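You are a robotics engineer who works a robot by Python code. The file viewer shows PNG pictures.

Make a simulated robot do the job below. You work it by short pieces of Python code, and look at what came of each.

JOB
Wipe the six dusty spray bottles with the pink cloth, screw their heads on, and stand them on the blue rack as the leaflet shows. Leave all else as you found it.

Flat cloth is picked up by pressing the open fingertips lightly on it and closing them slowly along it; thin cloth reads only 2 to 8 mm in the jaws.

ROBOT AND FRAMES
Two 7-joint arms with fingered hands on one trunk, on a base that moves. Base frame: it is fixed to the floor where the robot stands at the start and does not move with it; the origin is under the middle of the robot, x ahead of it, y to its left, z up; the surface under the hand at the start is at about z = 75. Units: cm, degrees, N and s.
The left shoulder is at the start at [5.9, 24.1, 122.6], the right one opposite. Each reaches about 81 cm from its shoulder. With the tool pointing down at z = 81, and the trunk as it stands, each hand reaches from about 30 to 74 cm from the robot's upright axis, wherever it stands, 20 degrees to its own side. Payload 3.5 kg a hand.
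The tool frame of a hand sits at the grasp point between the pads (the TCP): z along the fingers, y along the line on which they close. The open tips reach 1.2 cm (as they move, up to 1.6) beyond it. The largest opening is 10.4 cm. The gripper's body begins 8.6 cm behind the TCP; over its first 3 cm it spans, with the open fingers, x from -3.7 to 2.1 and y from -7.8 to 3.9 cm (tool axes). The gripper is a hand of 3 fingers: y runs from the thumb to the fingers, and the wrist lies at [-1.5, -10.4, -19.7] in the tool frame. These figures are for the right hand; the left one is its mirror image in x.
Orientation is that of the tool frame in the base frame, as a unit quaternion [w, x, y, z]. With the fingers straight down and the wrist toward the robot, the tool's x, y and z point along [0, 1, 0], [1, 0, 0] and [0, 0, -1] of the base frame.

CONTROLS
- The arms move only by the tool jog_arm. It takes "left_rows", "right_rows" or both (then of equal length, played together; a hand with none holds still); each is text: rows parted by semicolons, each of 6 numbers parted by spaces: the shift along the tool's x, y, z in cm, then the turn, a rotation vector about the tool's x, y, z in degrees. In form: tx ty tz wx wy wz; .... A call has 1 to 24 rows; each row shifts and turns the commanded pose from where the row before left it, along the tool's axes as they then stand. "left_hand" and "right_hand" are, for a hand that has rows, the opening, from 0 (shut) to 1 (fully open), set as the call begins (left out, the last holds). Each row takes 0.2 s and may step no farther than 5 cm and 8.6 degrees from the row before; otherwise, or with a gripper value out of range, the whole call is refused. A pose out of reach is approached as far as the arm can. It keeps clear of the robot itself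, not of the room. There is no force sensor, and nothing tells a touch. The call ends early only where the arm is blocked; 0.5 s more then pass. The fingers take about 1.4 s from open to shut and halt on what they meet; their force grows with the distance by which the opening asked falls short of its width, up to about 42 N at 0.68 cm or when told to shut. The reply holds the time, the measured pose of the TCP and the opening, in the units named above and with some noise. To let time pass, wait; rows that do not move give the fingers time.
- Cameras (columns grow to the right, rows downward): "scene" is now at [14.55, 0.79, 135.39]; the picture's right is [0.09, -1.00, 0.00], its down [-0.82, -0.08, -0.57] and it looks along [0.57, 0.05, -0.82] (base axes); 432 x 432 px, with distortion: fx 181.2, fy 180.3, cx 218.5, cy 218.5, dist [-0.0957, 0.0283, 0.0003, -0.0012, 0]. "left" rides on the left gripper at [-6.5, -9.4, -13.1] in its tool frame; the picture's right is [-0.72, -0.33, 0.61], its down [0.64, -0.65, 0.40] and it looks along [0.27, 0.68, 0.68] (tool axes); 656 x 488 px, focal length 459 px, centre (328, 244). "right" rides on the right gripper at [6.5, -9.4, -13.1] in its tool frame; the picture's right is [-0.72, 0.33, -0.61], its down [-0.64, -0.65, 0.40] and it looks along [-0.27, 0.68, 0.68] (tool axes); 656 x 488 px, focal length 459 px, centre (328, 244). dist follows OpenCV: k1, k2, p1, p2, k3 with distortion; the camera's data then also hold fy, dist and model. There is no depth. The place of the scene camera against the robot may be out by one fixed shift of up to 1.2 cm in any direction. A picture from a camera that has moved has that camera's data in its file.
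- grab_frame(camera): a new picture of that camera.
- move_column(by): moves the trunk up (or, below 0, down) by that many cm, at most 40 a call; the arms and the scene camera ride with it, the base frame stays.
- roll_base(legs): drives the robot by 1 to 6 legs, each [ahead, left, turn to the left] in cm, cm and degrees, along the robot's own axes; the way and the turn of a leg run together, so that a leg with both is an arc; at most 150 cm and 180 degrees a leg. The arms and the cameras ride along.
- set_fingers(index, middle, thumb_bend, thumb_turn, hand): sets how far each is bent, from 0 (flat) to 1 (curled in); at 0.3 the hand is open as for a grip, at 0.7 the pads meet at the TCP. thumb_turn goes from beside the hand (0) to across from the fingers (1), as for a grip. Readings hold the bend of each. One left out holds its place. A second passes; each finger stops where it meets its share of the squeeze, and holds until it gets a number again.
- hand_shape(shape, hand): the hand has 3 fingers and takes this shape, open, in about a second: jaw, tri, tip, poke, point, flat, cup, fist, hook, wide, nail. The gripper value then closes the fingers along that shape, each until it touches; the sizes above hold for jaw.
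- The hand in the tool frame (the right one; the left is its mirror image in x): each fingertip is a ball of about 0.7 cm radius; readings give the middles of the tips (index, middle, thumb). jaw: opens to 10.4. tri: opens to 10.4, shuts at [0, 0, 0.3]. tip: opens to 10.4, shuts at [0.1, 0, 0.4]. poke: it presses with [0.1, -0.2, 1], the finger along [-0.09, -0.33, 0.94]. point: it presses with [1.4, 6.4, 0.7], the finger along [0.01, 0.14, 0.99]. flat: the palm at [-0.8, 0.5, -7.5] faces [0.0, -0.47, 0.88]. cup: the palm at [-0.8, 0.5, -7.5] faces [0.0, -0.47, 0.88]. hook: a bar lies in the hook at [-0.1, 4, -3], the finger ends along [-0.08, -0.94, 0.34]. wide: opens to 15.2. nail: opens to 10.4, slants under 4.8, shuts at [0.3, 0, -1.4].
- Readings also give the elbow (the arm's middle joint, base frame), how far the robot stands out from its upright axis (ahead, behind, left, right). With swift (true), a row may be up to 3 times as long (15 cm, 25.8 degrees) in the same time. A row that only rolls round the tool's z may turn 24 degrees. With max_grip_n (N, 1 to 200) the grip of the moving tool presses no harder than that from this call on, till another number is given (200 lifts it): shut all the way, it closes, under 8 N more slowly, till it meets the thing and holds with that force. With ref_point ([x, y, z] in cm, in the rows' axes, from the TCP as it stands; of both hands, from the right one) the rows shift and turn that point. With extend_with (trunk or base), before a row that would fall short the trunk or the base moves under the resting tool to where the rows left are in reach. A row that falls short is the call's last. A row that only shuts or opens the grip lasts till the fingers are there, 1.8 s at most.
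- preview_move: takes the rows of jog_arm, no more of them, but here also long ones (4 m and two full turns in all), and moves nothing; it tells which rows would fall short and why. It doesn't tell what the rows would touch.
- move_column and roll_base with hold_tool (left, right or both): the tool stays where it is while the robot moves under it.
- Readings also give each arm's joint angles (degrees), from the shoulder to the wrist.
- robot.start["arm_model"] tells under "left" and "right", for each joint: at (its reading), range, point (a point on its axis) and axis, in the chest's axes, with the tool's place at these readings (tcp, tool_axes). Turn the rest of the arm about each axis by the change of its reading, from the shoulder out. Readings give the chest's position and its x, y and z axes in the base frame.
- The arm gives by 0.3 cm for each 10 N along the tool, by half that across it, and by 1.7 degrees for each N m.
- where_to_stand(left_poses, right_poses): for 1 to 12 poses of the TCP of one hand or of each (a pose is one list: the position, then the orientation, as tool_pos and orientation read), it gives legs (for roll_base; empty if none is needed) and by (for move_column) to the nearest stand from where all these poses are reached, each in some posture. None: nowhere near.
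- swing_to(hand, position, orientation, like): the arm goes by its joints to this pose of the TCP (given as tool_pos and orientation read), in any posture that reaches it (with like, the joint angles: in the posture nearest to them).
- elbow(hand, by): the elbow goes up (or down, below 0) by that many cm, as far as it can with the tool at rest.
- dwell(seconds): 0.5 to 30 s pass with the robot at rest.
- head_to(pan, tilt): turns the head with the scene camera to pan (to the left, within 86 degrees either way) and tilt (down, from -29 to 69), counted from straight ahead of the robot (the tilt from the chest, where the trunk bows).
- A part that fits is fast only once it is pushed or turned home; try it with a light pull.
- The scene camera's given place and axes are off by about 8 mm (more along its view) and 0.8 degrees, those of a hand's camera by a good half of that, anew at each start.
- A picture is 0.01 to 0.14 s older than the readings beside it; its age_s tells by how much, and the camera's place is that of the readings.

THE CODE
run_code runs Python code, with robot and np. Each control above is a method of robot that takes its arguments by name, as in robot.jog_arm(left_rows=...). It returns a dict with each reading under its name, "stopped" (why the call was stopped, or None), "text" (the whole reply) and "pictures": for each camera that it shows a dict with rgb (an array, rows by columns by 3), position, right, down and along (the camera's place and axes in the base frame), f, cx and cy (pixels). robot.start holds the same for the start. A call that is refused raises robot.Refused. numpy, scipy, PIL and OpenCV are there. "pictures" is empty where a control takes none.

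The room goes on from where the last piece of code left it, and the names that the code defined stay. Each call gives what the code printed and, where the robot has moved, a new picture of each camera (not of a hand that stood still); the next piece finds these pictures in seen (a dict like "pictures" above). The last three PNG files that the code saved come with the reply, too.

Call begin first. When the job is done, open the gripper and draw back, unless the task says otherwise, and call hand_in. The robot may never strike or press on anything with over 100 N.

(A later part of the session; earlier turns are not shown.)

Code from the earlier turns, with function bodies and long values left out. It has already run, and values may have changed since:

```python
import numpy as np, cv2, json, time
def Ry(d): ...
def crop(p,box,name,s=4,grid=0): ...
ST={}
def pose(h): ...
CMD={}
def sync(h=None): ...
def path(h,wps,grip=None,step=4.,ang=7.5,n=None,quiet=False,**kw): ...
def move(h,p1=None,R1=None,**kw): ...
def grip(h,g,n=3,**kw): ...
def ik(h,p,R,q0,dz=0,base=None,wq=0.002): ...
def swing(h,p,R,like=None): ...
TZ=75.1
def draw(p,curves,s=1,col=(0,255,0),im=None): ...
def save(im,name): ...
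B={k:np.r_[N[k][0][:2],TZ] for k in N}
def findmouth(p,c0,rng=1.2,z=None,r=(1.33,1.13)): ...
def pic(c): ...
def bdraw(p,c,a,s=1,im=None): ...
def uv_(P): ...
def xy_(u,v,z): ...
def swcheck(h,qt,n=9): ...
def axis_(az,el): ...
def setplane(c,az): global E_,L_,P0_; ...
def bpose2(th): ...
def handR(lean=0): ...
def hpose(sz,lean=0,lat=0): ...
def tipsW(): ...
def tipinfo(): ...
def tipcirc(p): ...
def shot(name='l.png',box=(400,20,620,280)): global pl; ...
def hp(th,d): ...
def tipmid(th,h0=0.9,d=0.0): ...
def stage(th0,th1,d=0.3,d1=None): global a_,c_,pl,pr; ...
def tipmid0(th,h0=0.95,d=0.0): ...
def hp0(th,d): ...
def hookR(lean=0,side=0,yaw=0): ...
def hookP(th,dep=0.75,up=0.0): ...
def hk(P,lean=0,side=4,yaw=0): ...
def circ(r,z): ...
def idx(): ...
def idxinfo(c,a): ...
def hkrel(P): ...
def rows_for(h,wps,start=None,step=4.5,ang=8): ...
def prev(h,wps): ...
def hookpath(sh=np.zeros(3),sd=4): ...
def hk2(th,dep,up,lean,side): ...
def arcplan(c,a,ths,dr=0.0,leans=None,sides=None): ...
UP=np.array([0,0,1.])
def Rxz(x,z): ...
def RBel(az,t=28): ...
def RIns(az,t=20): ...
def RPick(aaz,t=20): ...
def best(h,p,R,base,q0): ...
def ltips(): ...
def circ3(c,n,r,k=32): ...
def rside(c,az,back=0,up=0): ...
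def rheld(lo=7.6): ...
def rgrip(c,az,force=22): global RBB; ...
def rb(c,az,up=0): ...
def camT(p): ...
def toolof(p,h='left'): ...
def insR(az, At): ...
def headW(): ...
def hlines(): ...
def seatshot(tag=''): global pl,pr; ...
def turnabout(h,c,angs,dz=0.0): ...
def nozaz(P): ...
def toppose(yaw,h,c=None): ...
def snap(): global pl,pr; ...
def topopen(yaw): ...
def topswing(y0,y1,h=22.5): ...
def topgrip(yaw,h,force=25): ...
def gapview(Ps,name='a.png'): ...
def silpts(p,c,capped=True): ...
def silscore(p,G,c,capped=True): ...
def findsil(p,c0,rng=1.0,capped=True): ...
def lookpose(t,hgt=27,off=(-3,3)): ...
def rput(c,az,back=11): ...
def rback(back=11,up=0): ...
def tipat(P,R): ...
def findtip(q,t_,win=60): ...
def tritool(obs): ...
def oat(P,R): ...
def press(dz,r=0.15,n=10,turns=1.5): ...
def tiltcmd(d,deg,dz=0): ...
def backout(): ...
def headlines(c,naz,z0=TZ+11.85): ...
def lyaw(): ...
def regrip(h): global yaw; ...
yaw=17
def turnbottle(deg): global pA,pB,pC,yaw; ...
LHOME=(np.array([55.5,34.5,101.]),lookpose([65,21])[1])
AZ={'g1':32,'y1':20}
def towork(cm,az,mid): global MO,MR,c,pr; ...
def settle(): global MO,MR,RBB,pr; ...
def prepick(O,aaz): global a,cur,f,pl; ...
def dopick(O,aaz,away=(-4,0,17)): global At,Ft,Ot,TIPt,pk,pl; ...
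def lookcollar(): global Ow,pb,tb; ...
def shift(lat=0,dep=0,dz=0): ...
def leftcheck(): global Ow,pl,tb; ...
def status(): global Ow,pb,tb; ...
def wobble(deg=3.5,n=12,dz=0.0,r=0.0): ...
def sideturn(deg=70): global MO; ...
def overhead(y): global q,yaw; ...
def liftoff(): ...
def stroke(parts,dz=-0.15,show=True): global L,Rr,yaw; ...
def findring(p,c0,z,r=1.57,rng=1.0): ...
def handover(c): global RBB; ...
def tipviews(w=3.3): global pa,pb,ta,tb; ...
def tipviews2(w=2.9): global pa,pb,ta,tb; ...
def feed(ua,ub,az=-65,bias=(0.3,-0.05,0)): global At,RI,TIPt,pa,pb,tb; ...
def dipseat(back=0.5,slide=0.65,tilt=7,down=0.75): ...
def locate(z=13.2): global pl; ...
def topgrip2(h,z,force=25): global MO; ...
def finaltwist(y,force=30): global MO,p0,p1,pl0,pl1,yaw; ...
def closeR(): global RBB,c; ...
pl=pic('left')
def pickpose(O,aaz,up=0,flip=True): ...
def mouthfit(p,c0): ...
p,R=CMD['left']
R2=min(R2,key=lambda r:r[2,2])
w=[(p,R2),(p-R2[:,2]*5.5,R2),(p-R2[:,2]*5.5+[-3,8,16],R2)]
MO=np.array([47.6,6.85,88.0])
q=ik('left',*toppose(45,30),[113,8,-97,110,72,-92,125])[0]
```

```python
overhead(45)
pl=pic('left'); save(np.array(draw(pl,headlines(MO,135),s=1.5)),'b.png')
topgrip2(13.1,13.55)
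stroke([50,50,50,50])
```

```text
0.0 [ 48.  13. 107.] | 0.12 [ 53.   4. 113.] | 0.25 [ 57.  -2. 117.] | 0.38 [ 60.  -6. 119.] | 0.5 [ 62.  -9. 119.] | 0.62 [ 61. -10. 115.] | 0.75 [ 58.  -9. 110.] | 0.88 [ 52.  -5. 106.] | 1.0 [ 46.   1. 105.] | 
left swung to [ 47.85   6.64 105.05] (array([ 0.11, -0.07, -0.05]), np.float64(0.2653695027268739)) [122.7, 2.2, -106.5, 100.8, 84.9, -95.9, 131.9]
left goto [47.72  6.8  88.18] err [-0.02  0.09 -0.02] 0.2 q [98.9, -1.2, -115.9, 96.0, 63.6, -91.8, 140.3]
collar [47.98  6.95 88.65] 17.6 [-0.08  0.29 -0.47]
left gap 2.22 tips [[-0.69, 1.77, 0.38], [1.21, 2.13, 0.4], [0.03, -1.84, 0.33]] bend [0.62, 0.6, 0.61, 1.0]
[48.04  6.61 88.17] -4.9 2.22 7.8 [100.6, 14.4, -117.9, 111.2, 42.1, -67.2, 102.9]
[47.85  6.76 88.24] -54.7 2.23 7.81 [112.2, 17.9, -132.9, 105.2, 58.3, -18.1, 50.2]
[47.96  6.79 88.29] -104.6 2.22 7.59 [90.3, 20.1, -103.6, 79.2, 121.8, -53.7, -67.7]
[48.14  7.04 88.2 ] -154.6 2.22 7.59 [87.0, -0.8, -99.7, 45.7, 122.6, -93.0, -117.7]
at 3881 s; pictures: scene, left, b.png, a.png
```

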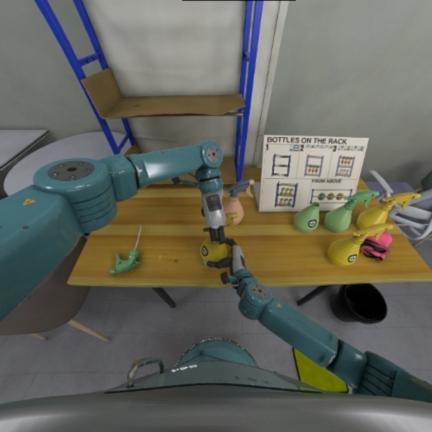

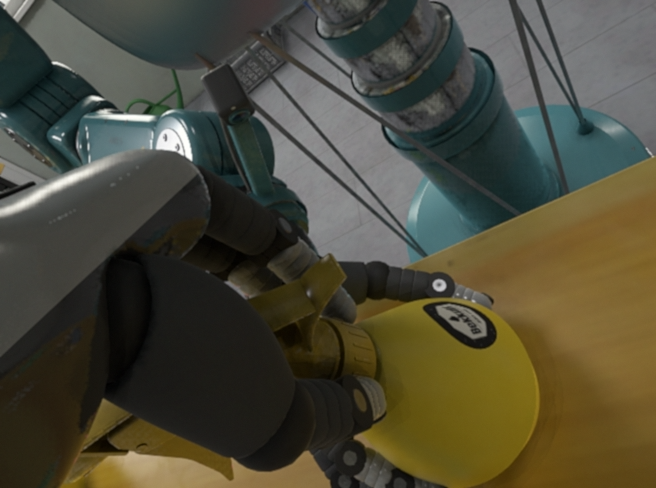

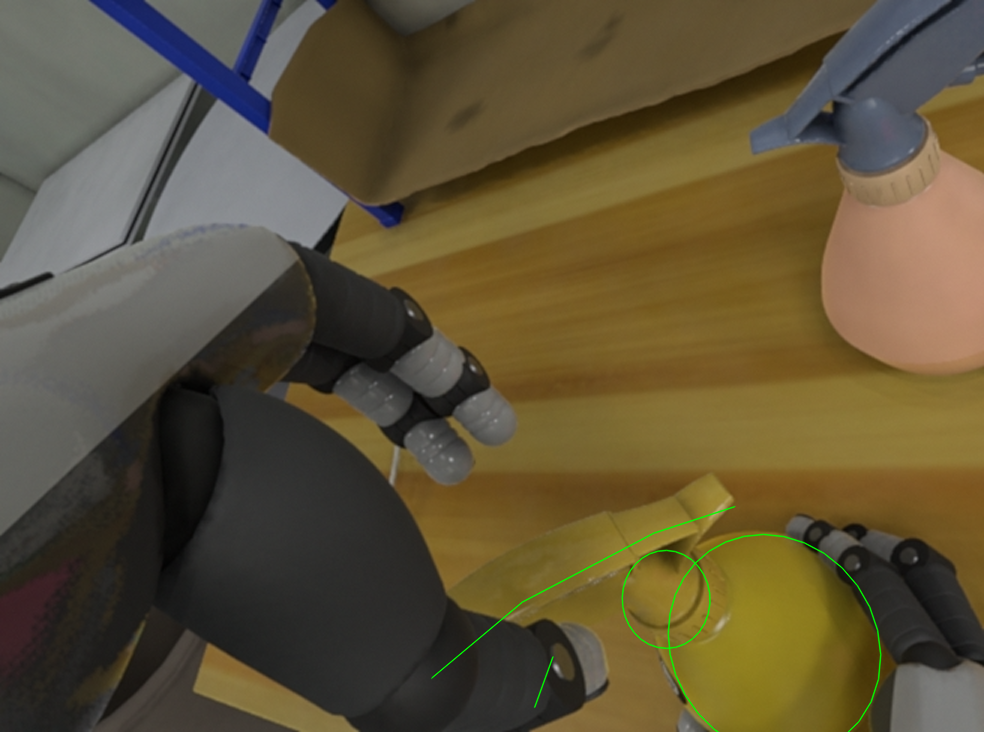

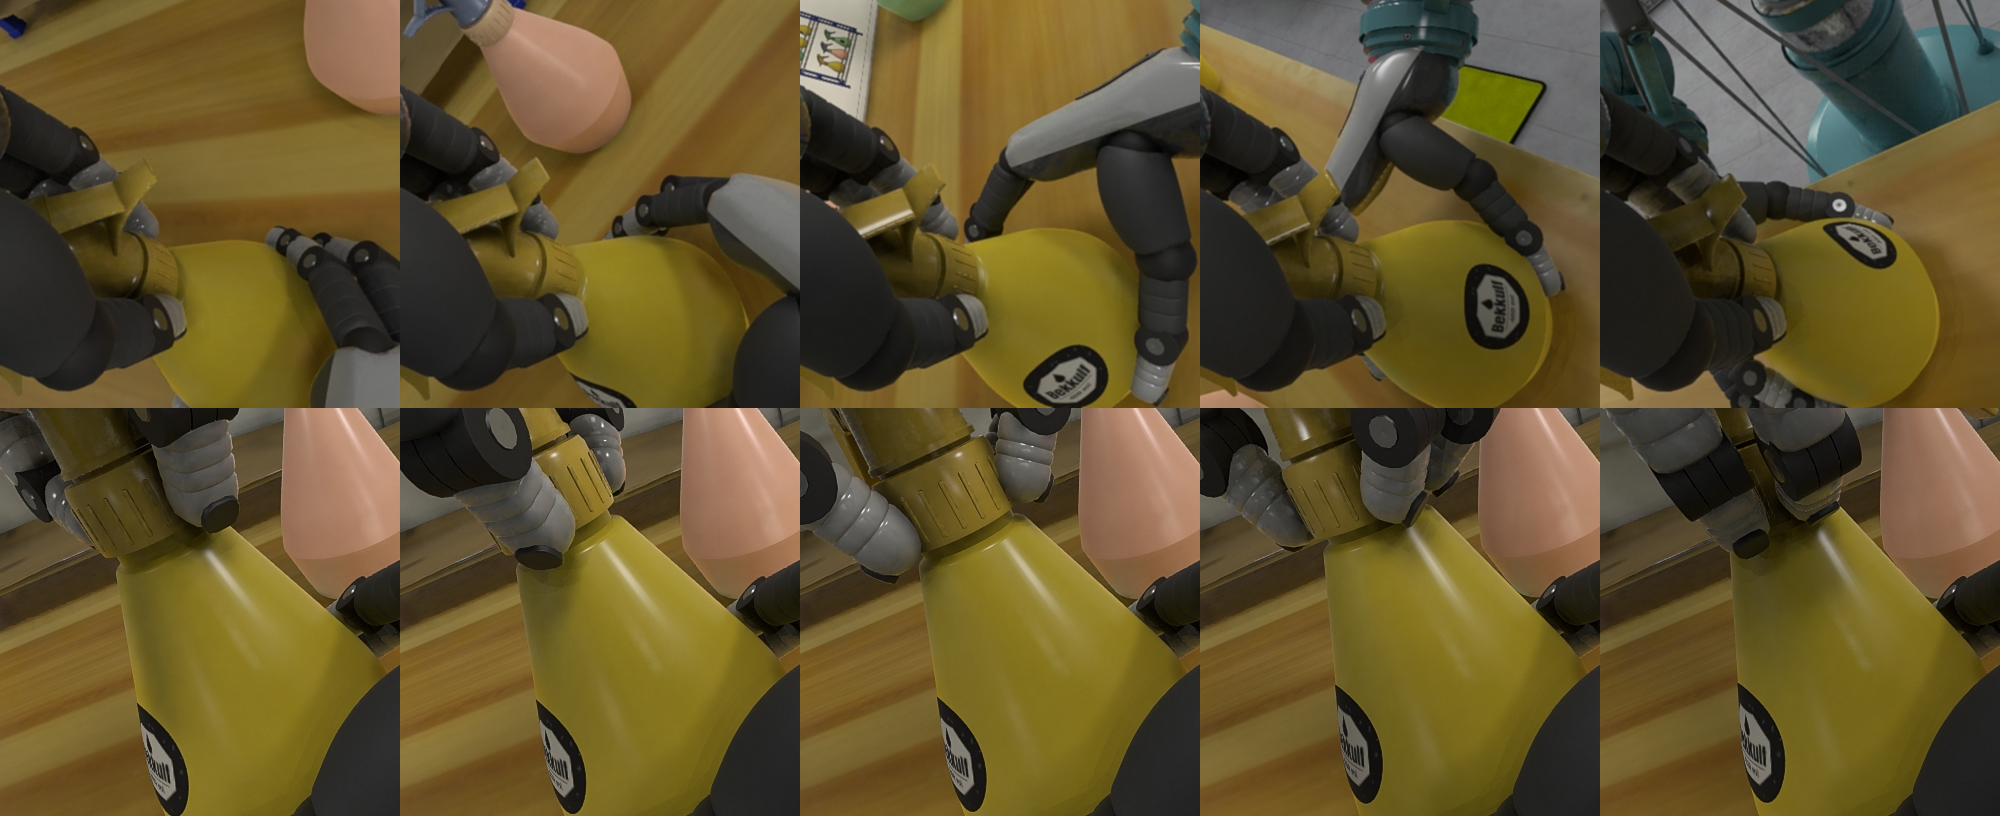

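```python
grip('left',0.5,n=3); sync('left')
grip('right',0.85,n=3); grip('right',1.0,n=3); sync('right')
pA=pic('right'); m,s=locate(13.4)
grip('right',0.0,n=5,max_grip_n=22); pB=pic('right'); m2,s=locate(13.4)
print(pose('right')[0])
save(np.hstack([pA['rgb'],pB['rgb'],pl['rgb']]),'a.png')
```

```text
left gap 5.14 tips [[-0.65, 3.28, 0.43], [1.1, 3.23, 0.4], [0.0, -3.4, 0.29]] bend [0.5, 0.5, 0.5, 1.0]
right gap 8.99 tips [[0.61, 5.16, 0.39], [-1.18, 5.07, 0.37], [-0.1, -5.28, 0.21]] bend [0.36, 0.36, 0.35, 0.98]
right gap 9.73 tips [[0.56, 5.95, 0.33], [-1.09, 5.9, 0.34], [0.08, -5.89, 0.07]] bend [0.3, 0.3, 0.35, 0.97]
collar [47.38  7.25 88.5 ] 17.7 [-0.58  0.46 -0.57]
right gap 8.89 tips [[0.61, 5.24, 0.53], [-1.13, 4.56, 0.4], [0.13, -5.06, 0.43]] bend [0.34, 0.4, 0.36, 0.98]
collar [47.48  7.25 88.5 ] 18.9 [-0.53  0.36 -0.57]
[47.51  7.09 78.74]
at 3891 s; pictures: scene, right, left, a.png
```

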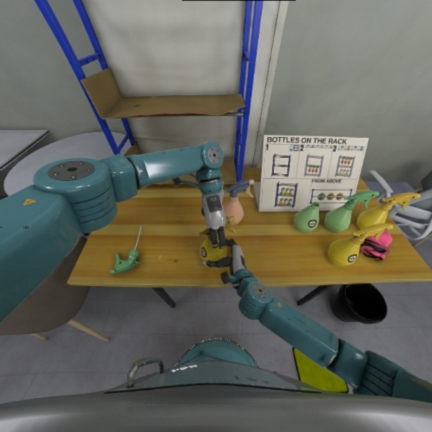

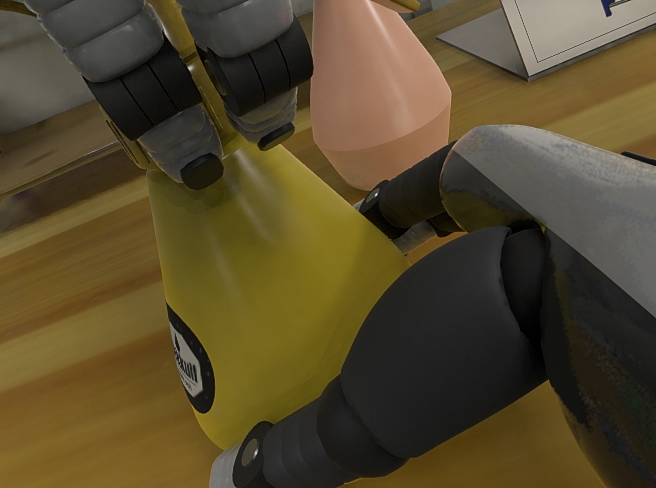

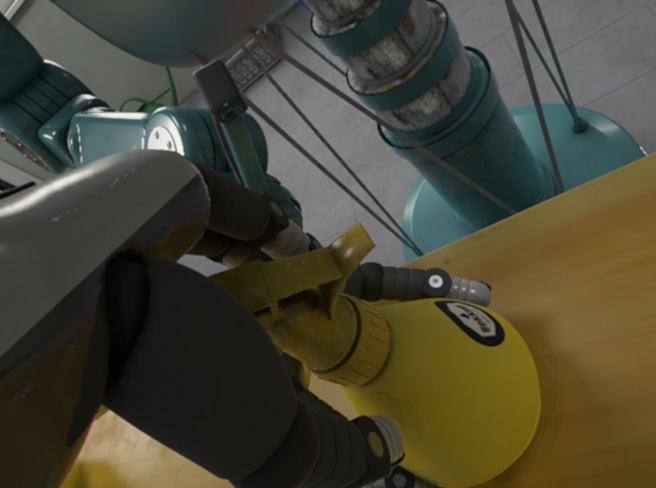

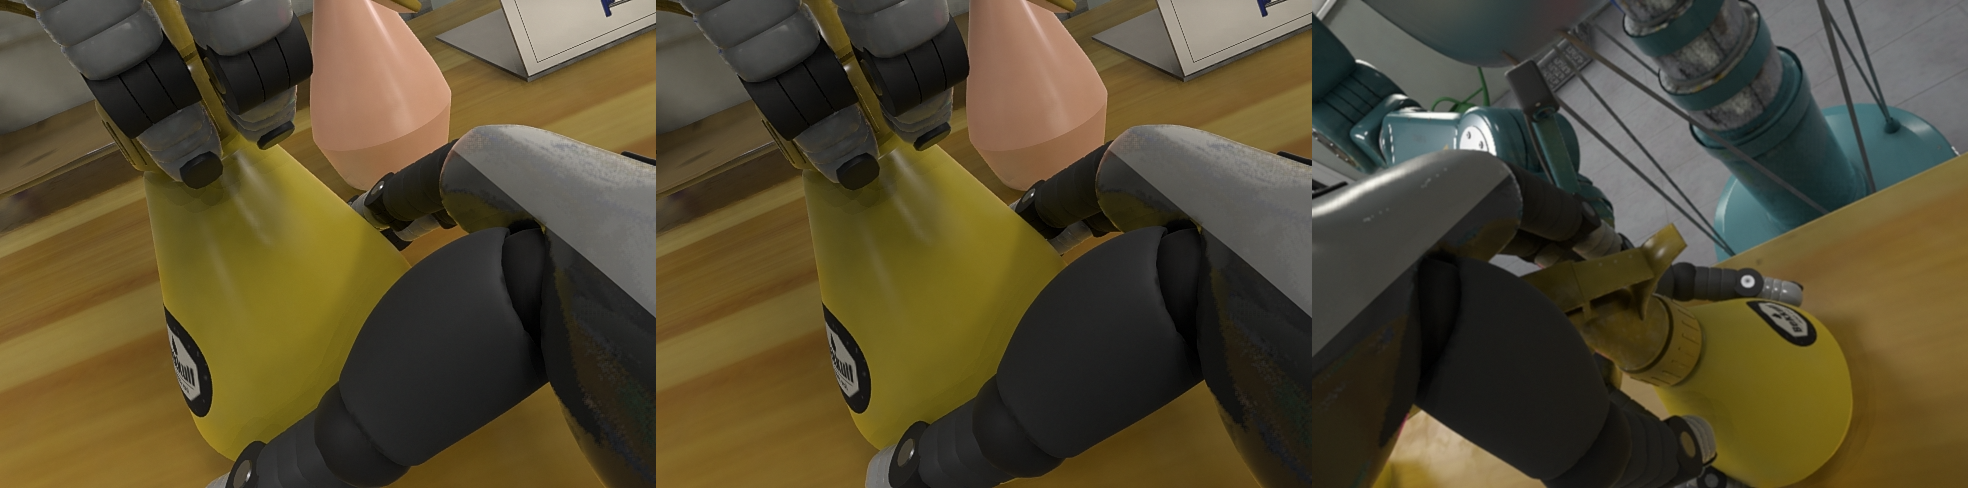

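```python
move('left',*toppose(yaw,31),step=2.5,quiet=True)
MO=np.array([47.5,7.05,88.0])
overhead(25); topgrip(yaw,13.05)
T=np.array(ST['left_fingertips']); assert abs(T[0,1]-T[1,1])<0.5
stroke([30,50,50,50],dz=-0.12)
```

```text
0.0 [ 46.   1. 106.] | 0.12 [ 45.   3. 106.] | 0.25 [ 45.   5. 106.] | 0.38 [ 44.   6. 106.] | 0.5 [ 43.   6. 106.] | 0.62 [ 43.   5. 105.] | 0.75 [ 44.   4. 105.] | 0.88 [ 45.   3. 104.] | 1.0 [ 46.   1. 105.] | 
left swung to [ 47.61   6.88 104.99] (array([ 0.03,  0.01, -0.11]), np.float64(0.13240494472326922)) [116.3, 10.5, -100.9, 109.7, 72.1, -93.2, 116.4]
left goto [47.89  7.04 88.08] err [ 0.31  0.17 -0.07] 0.2 q [99.9, 5.5, -116.4, 105.2, 53.0, -84.5, 127.1]
left gap 1.96 tips [[-0.82, 1.58, 0.52], [1.09, 1.72, 0.39], [-0.08, -2.27, 0.29]] bend [0.63, 0.63, 0.59, 1.0]
[47.63  6.94 88.15] -5.3 1.79 8.85 [98.7, 16.1, -116.8, 112.4, 40.1, -68.0, 102.3]
[47.37  6.86 88.03] -55.1 1.79 8.85 [109.7, 19.2, -131.7, 105.2, 57.0, -19.0, 49.1]
[47.34  7.04 88.03] -105.2 1.9 8.84 [77.8, 21.9, -84.9, 80.8, 104.9, -64.6, -62.2]
[47.43  7.25 87.94] -155.1 1.89 8.93 [81.4, 1.4, -86.6, 50.0, 109.4, -97.2, -113.4]
at 3914 s; pictures: scene, left, a.png
```

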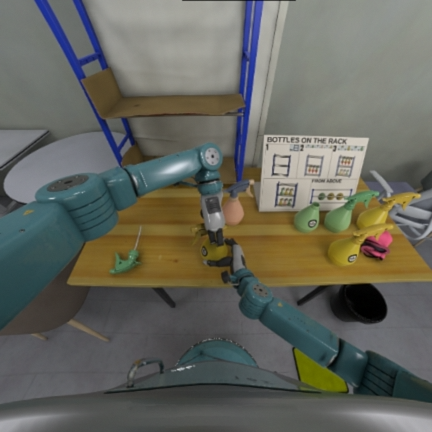

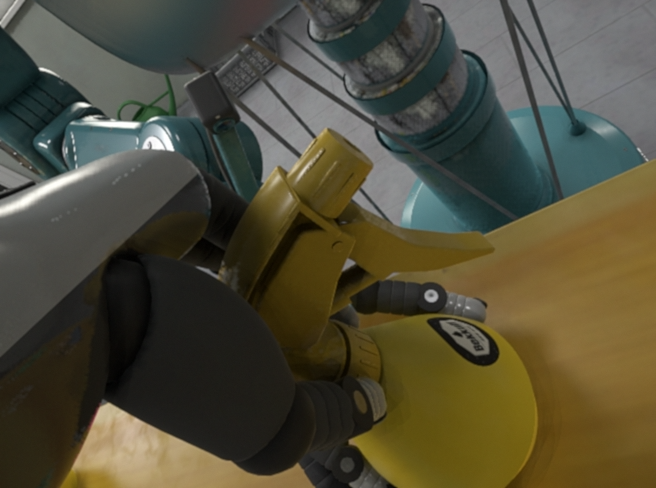

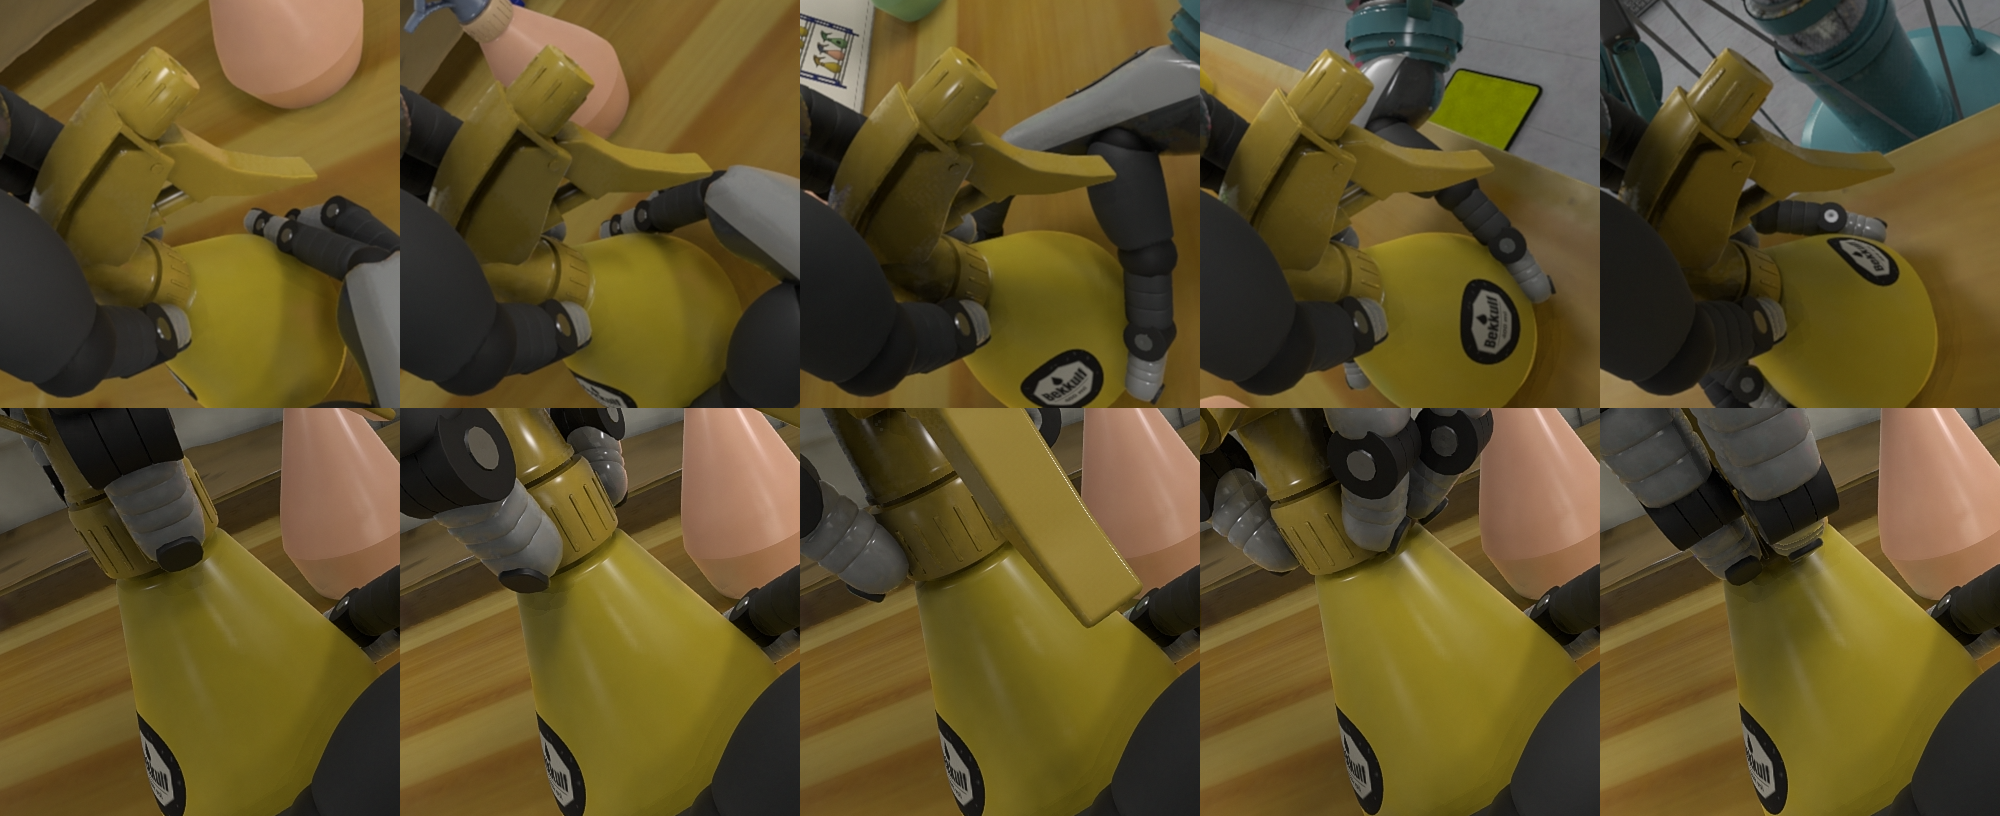

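```python
liftoff(); overhead(20); topgrip2(12.95,13.25)
T=np.array(ST['left_fingertips']); assert abs(T[0,1]-T[1,1])<0.5
stroke([30,40,15,20],dz=-0.05)
```

```text
left gap 5.22 tips [[-0.59, 3.28, 0.35], [1.07, 3.28, 0.34], [0.02, -3.4, 0.19]] bend [0.5, 0.5, 0.51, 1.0]
0.0 [ 46.   1. 106.] | 0.12 [ 45.   3. 106.] | 0.25 [ 45.   5. 106.] | 0.38 [ 44.   5. 106.] | 0.5 [ 44.   5. 106.] | 0.62 [ 44.   5. 105.] | 0.75 [ 44.   4. 105.] | 0.88 [ 45.   2. 105.] | 1.0 [ 46.   1. 105.] | 
left swung to [ 47.58   6.95 105.15] (array([0.01, 0.09, 0.05]), np.float64(0.12491126691729722)) [116.2, 12.4, -99.3, 111.6, 70.7, -92.1, 111.7]
left goto [47.53  6.75 88.02] err [-0.04 -0.11 -0.03] 0.6 q [97.7, 7.7, -115.6, 106.6, 48.9, -83.2, 123.2]
collar [47.52  6.92 88.35] 16.0 [ 0.16  0.05 -0.33]
left gap 2.46 tips [[-0.68, 1.85, 0.42], [1.13, 1.75, 0.29], [-0.04, -2.04, 0.27]] bend [0.61, 0.62, 0.59, 1.0]
[47.46  6.87 87.91] -10.3 2.55 8.71 [99.1, 17.5, -117.5, 112.6, 39.6, -63.6, 97.9]
[47.35  6.96 88.11] -50.4 2.52 8.76 [109.3, 20.1, -129.9, 107.1, 51.9, -23.5, 57.5]
[47.35  6.96 88.13] -64.8 2.32 8.75 [111.9, 17.5, -135.0, 101.4, 90.2, -11.4, 10.7]
[47.43  7.16 88.09] -84.4 2.24 8.72 [96.8, 24.5, -113.8, 91.9, 114.8, -34.0, -41.5]
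at 3936 s; pictures: scene, left, a.png
```

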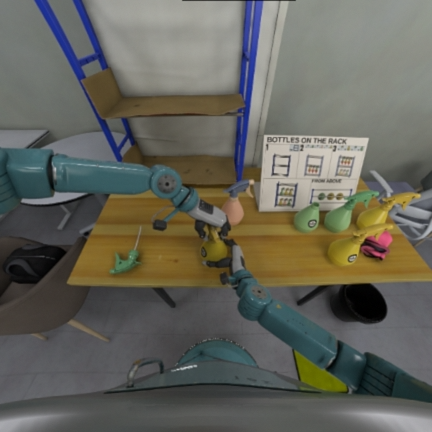

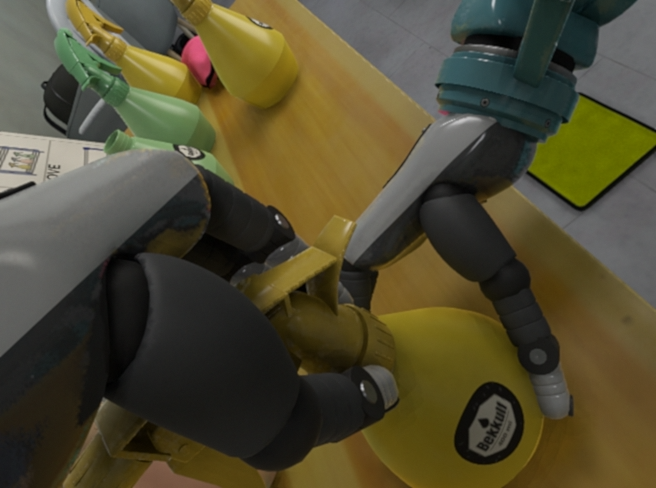

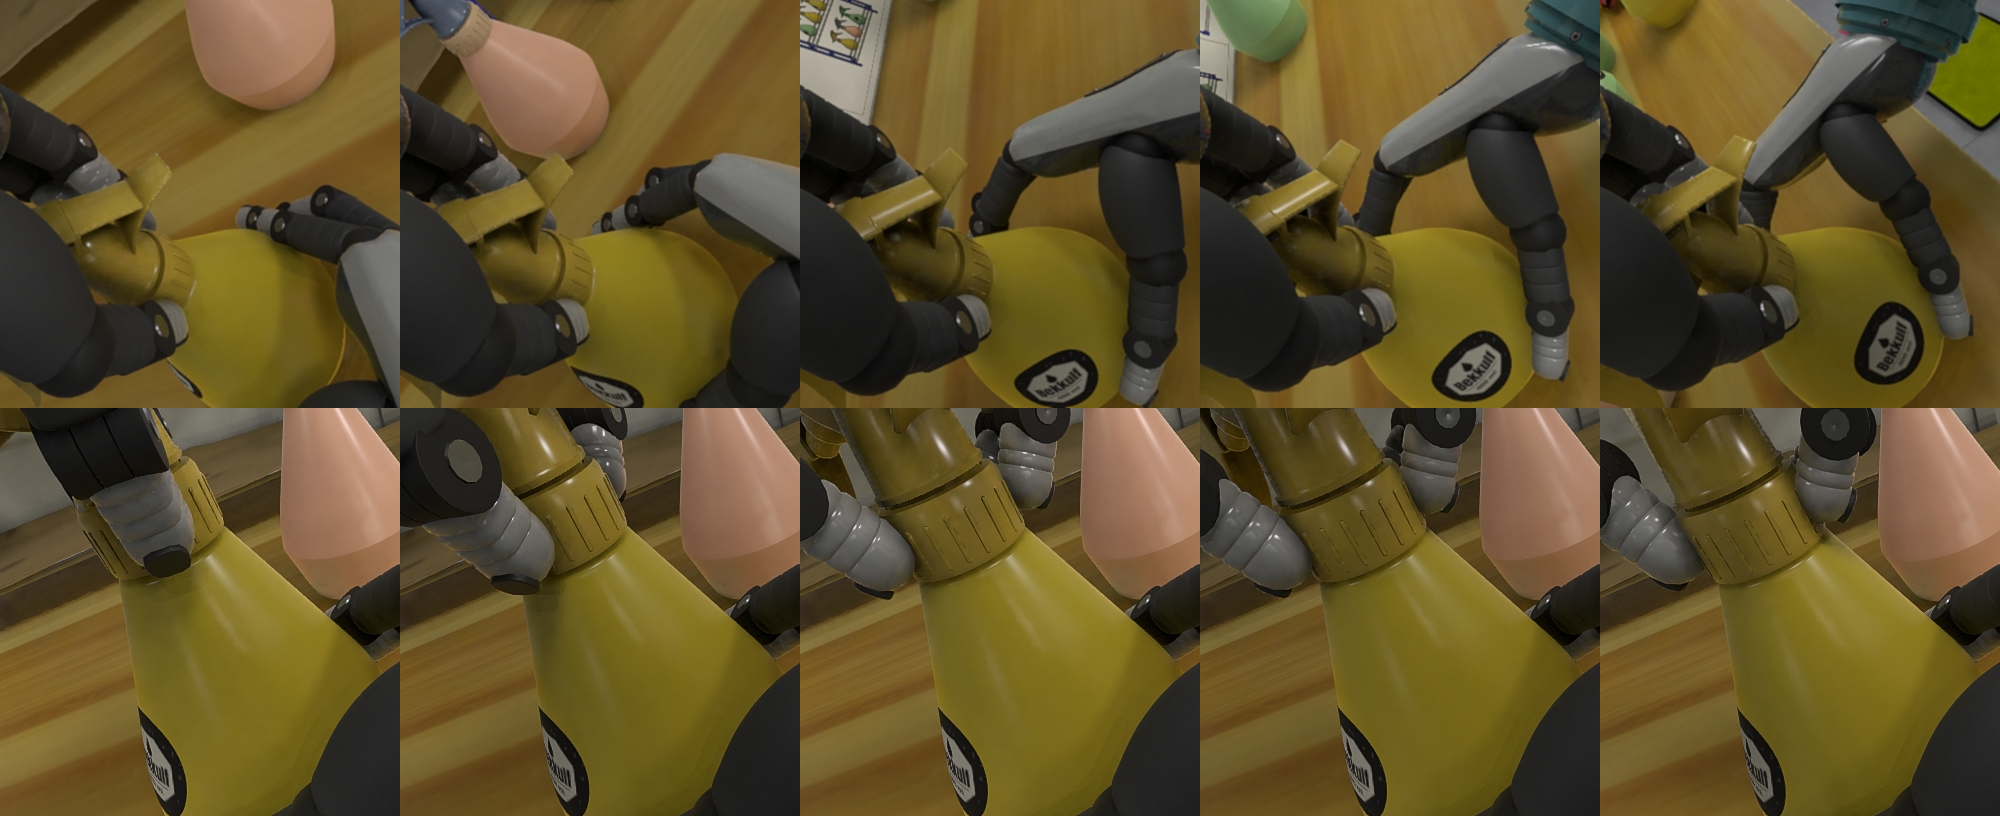

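```python
finaltwist(-60); print(ST['left_joint angles'])
```

```text
left gap 5.25 tips [[-0.63, 3.3, 0.34], [1.08, 3.37, 0.41], [0.01, -3.39, 0.33]] bend [0.5, 0.5, 0.5, 1.0]
collar [47.56  6.94 88.3 ] 18.3 [ 0.21  0.09 -0.13]
left goto [47.26  7.03 88.15] err [-0.12  0.19  0.1 ] 0.3 q [106.5, 22.6, -126.5, 103.8, 72.7, -20.3, 25.9]
left gap 2.32 tips [[-0.65, 1.77, 0.38], [1.13, 1.86, 0.47], [-0.15, -2.02, 0.15]] bend [0.62, 0.61, 0.59, 1.0]
[47.52  6.94 88.04] -83.57664579978902 2.17 8.73
left gap 5.21 tips [[-0.6, 3.21, 0.37], [1.02, 3.25, 0.44], [0.03, -3.44, 0.37]] bend [0.5, 0.5, 0.51, 1.0]
[103.9, 23.5, -123.9, 103.5, 71.6, -22.6, 25.1]
at 3950 s; pictures: scene, left, a.png
```

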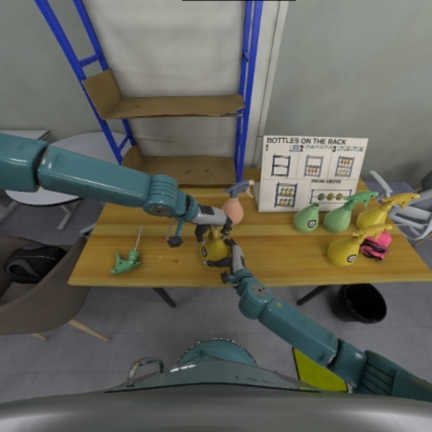

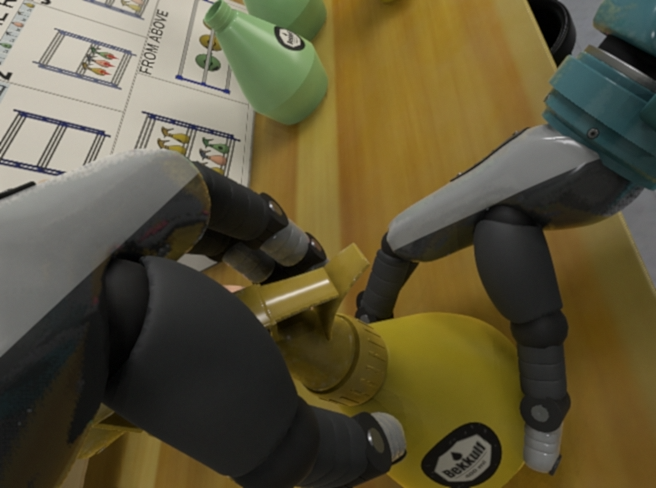

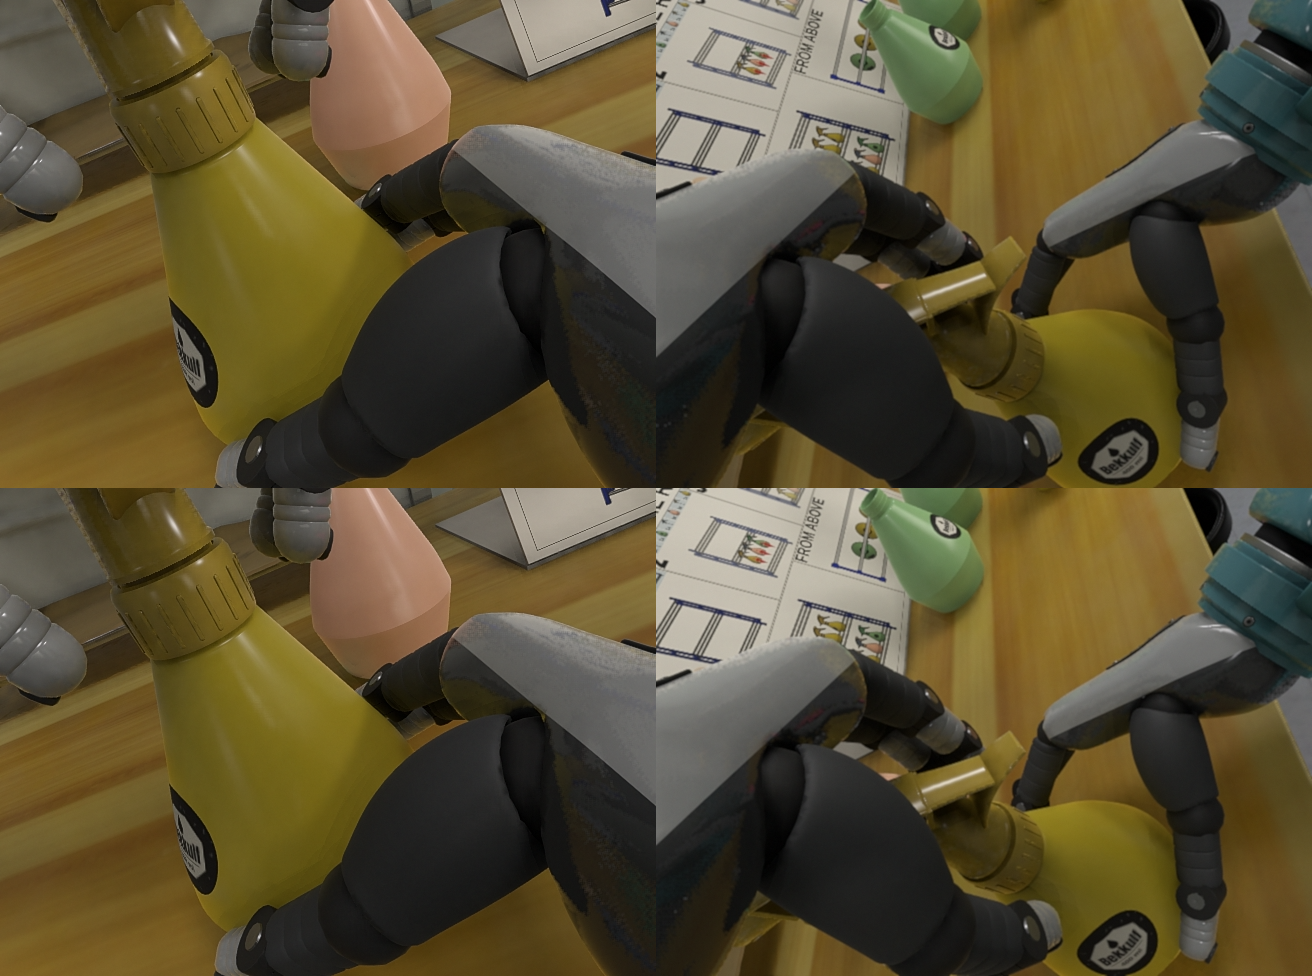

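```python
c=turnbottle(76); print(c)
print(ST['left_joint angles']); swcheck('left',[88,39,-67,67,80,-92,24])
```

```text
left goto [47.33  6.87 88.01] err [-0.05  0.03  0.01] 0.2 q [103.8, 23.2, -123.9, 103.3, 71.4, -23.0, 25.2]
left gap 2.39 tips [[-0.66, 1.78, 0.39], [1.21, 2.01, 0.38], [-0.08, -2.0, 0.32]] bend [0.62, 0.61, 0.6, 1.0]
right gap 9.63 tips [[0.55, 5.82, 0.27], [-1.12, 5.96, 0.39], [-0.03, -6.08, 0.12]] bend [0.32, 0.3, 0.34, 0.98]
left gap 5.19 tips [[-0.65, 3.29, 0.39], [1.11, 3.24, 0.27], [0.01, -3.44, 0.26]] bend [0.51, 0.5, 0.5, 1.0]
[47.35  7.13 75.1 ] [48.05  6.93 75.1 ] 9.219821 [47.8   6.81 75.1 ] 8.129368
[47.1   7.01 75.1 ]
[104.6, 12.1, -91.2, 67.4, 133.4, -91.0, -86.6]
0.0 [ 46.   1. 106.] | 0.12 [ 47.   4. 106.] | 0.25 [ 49.   7. 105.] | 0.38 [ 51.  10. 104.] | 0.5 [ 52.  13. 104.] | 0.62 [ 53.  17. 103.] | 0.75 [ 55.  20. 102.] | 0.88 [ 56.  24. 102.] | 1.0 [ 57.  27. 101.] |
at 3977 s; pictures: scene, right, left, a.png
```

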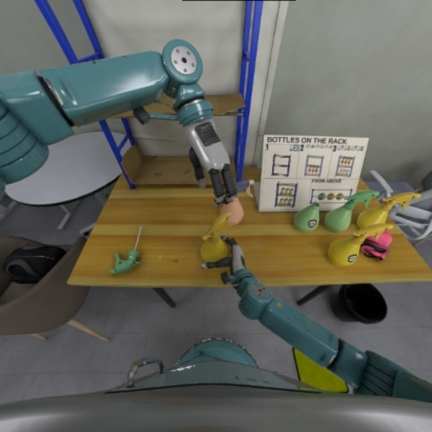

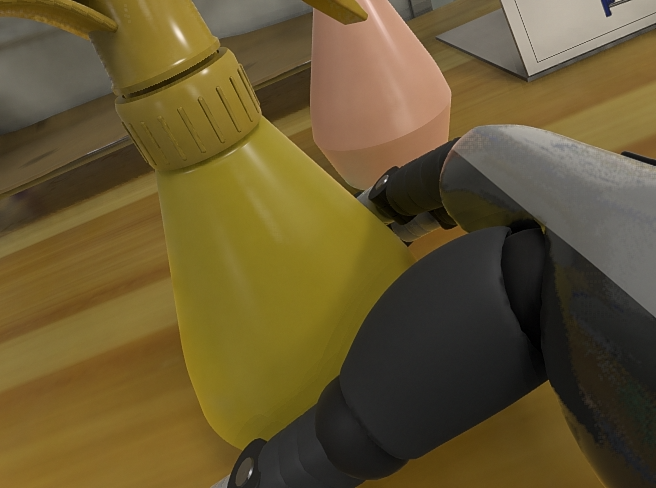

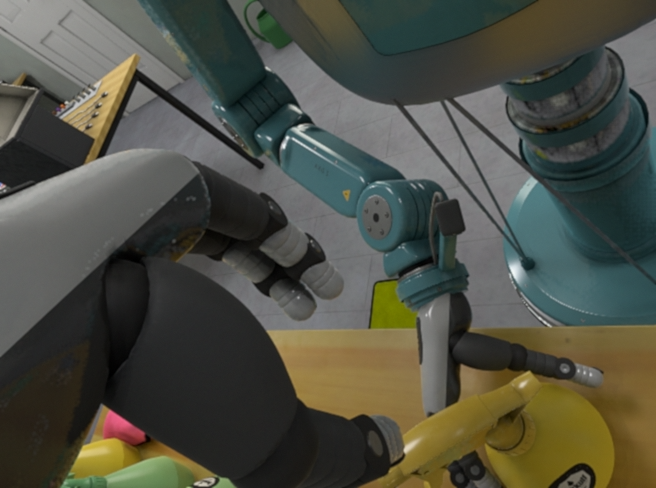

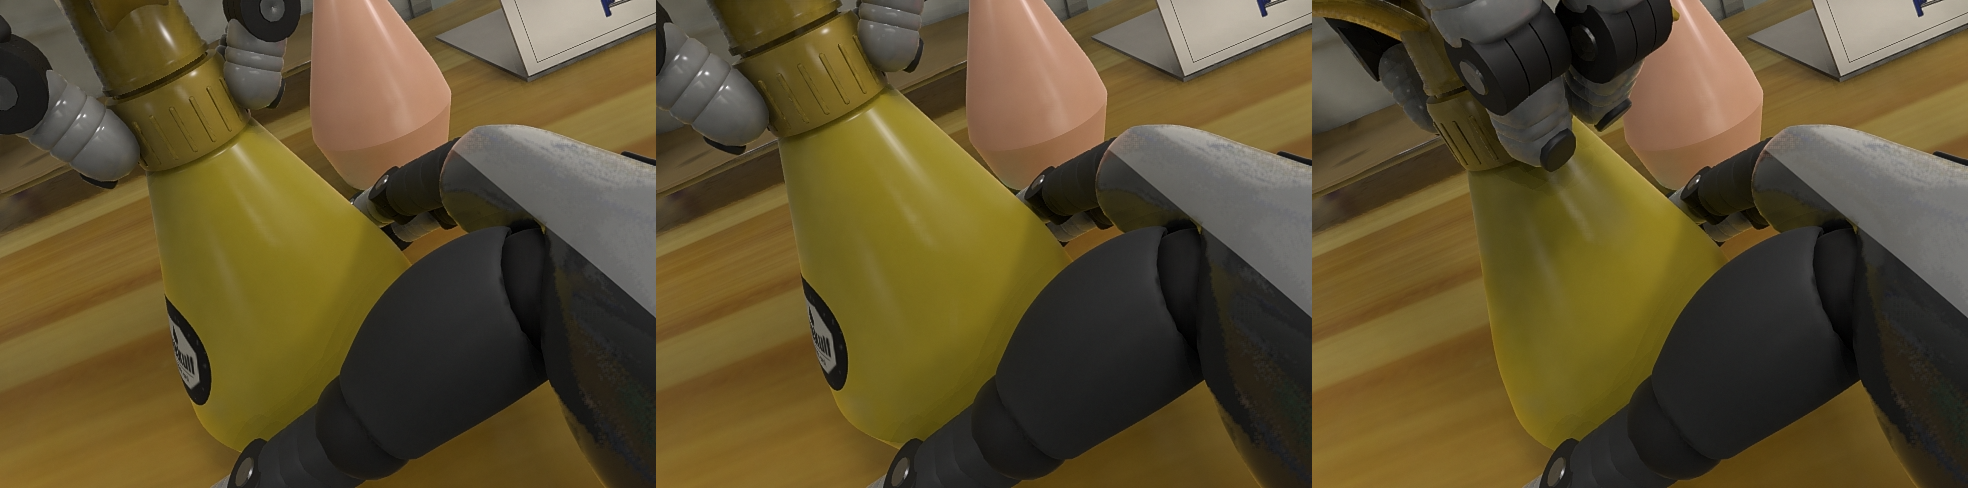

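```python
closeR()
swing('left',*LHOME,like=[88,39,-67,67,80,-92,24])
P5=xy_(62,-20,TZ)
wps=[rb(xy_(50,-12,TZ),45,2),rb(xy_(53,-21,TZ),30,2),rb(P5,30,2)]
sync('right'); move('right',*rb(c,68,1.5),step=0.7,quiet=True); rheld()
path('right',wps,step=2.2,quiet=True); rheld()
cc=rput(P5,30)
B['y2']=np.array([cc[0],cc[1],TZ]); AZ['y2']=30
rback(11)
c=B['g2']
p,R=CMD['right']
wps=[(p+[0,0,7],R),(xy_(51,-33,91.5),RBel(16)),rside(c,16,4,11)]
print(uv_(p),uv_(wps[-1][0]))
print(prev('right',wps+[rside(c,16,4,0),rside(c,16,0,0)]))
```

```text
right gap 8.64 tips [[0.57, 5.01, 0.35], [-1.1, 4.72, 0.36], [0.0, -4.93, 0.38]] bend [0.37, 0.39, 0.36, 0.98]
(array([-3.33,  0.02,  1.66]), array([ 0.88, -0.01, -0.47]))
left swung to [ 55.57  34.51 101.02] (array([0.07, 0.01, 0.02]), np.float64(0.3033324902660209)) [88.6, 39.2, -68.1, 67.6, 80.6, -91.7, 24.2]
right goto [ 64.04 -12.01  79.43] err [-0.07 -0.12  0.01] 0.6 q [18.1, 15.1, -33.5, 84.6, -46.6, -49.9, 148.6]
put at [ 64.   -12.17  75.  ] [ 61.94 -20.2   75.  ]
right gap 9.81 tips [[0.66, 5.78, 0.31], [-1.03, 5.91, 0.32], [0.07, -6.0, 0.2]] bend [0.3, 0.3, 0.34, 0.97]
[ 53.09 -23.66  83.77] [ 57.78 -35.53  91.75]
every row is in reach
right fingertips at the last pose, as now bent (base frame): [[67.2, -32.4, 79.2], [66.6, -32.7, 77.6], [63.6, -21.1, 78.8]]
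at 4003 s; pictures: scene, right, left
```

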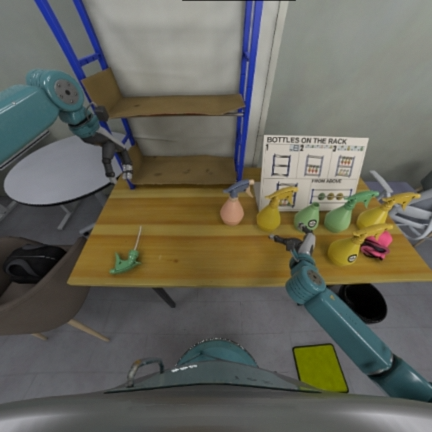

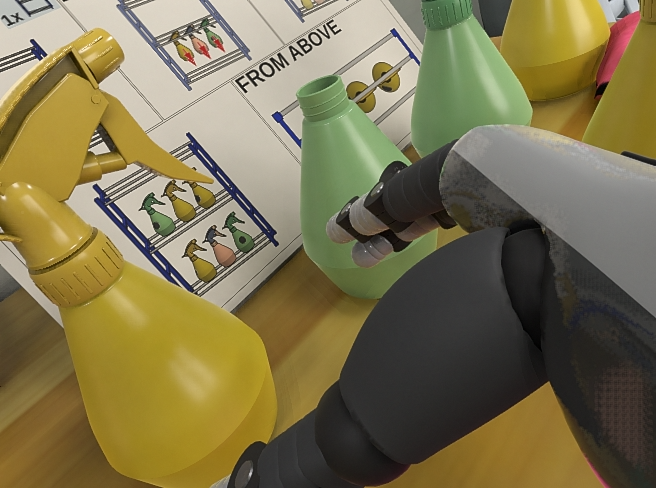

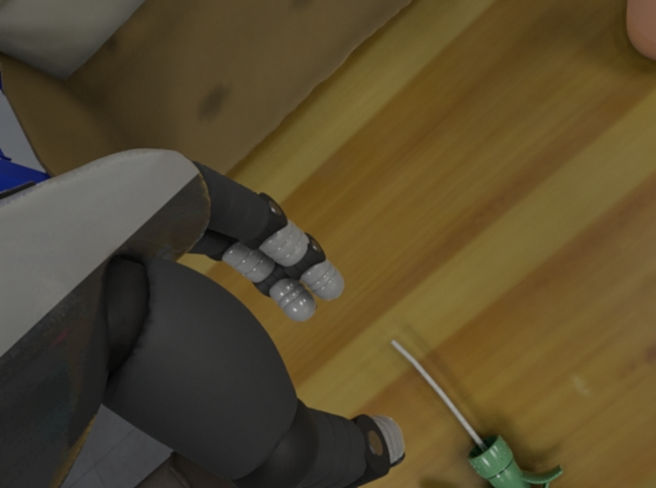

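```python
wps=[(p+[0,0,8],R),(xy_(54,-28,91.5),RBel(14)),rside(c,13,2.0,12)]
print(prev('right',wps+[rside(c,13,1.5,0),rside(c,13,0,0)]))
path('right',wps,step=2.5,quiet=True); sync('right')
pr=pic('right'); cm,s=findmouth(pr,c); print(cm,s,c,ST['right_joint angles'])
save(np.array(bdraw(pr,c,UP,s=1.5)),'a.png')
crop(pic('scene'),(240,150,432,300),'b.png',6,20)
```

```text
every row is in reach
right fingertips at the last pose, as now bent (base frame): [[66.9, -32.5, 79.2], [66.3, -32.7, 77.6], [63.9, -21.1, 78.8]]
[ 65.3  -27.02  75.1 ] 15.322757787670088 [ 65.26 -26.92  75.1 ] [14.6, 28.2, -18.7, 111.1, -28.8, -71.7, 135.0]
at 4011 s; pictures: scene, right, a.png, b.png
```

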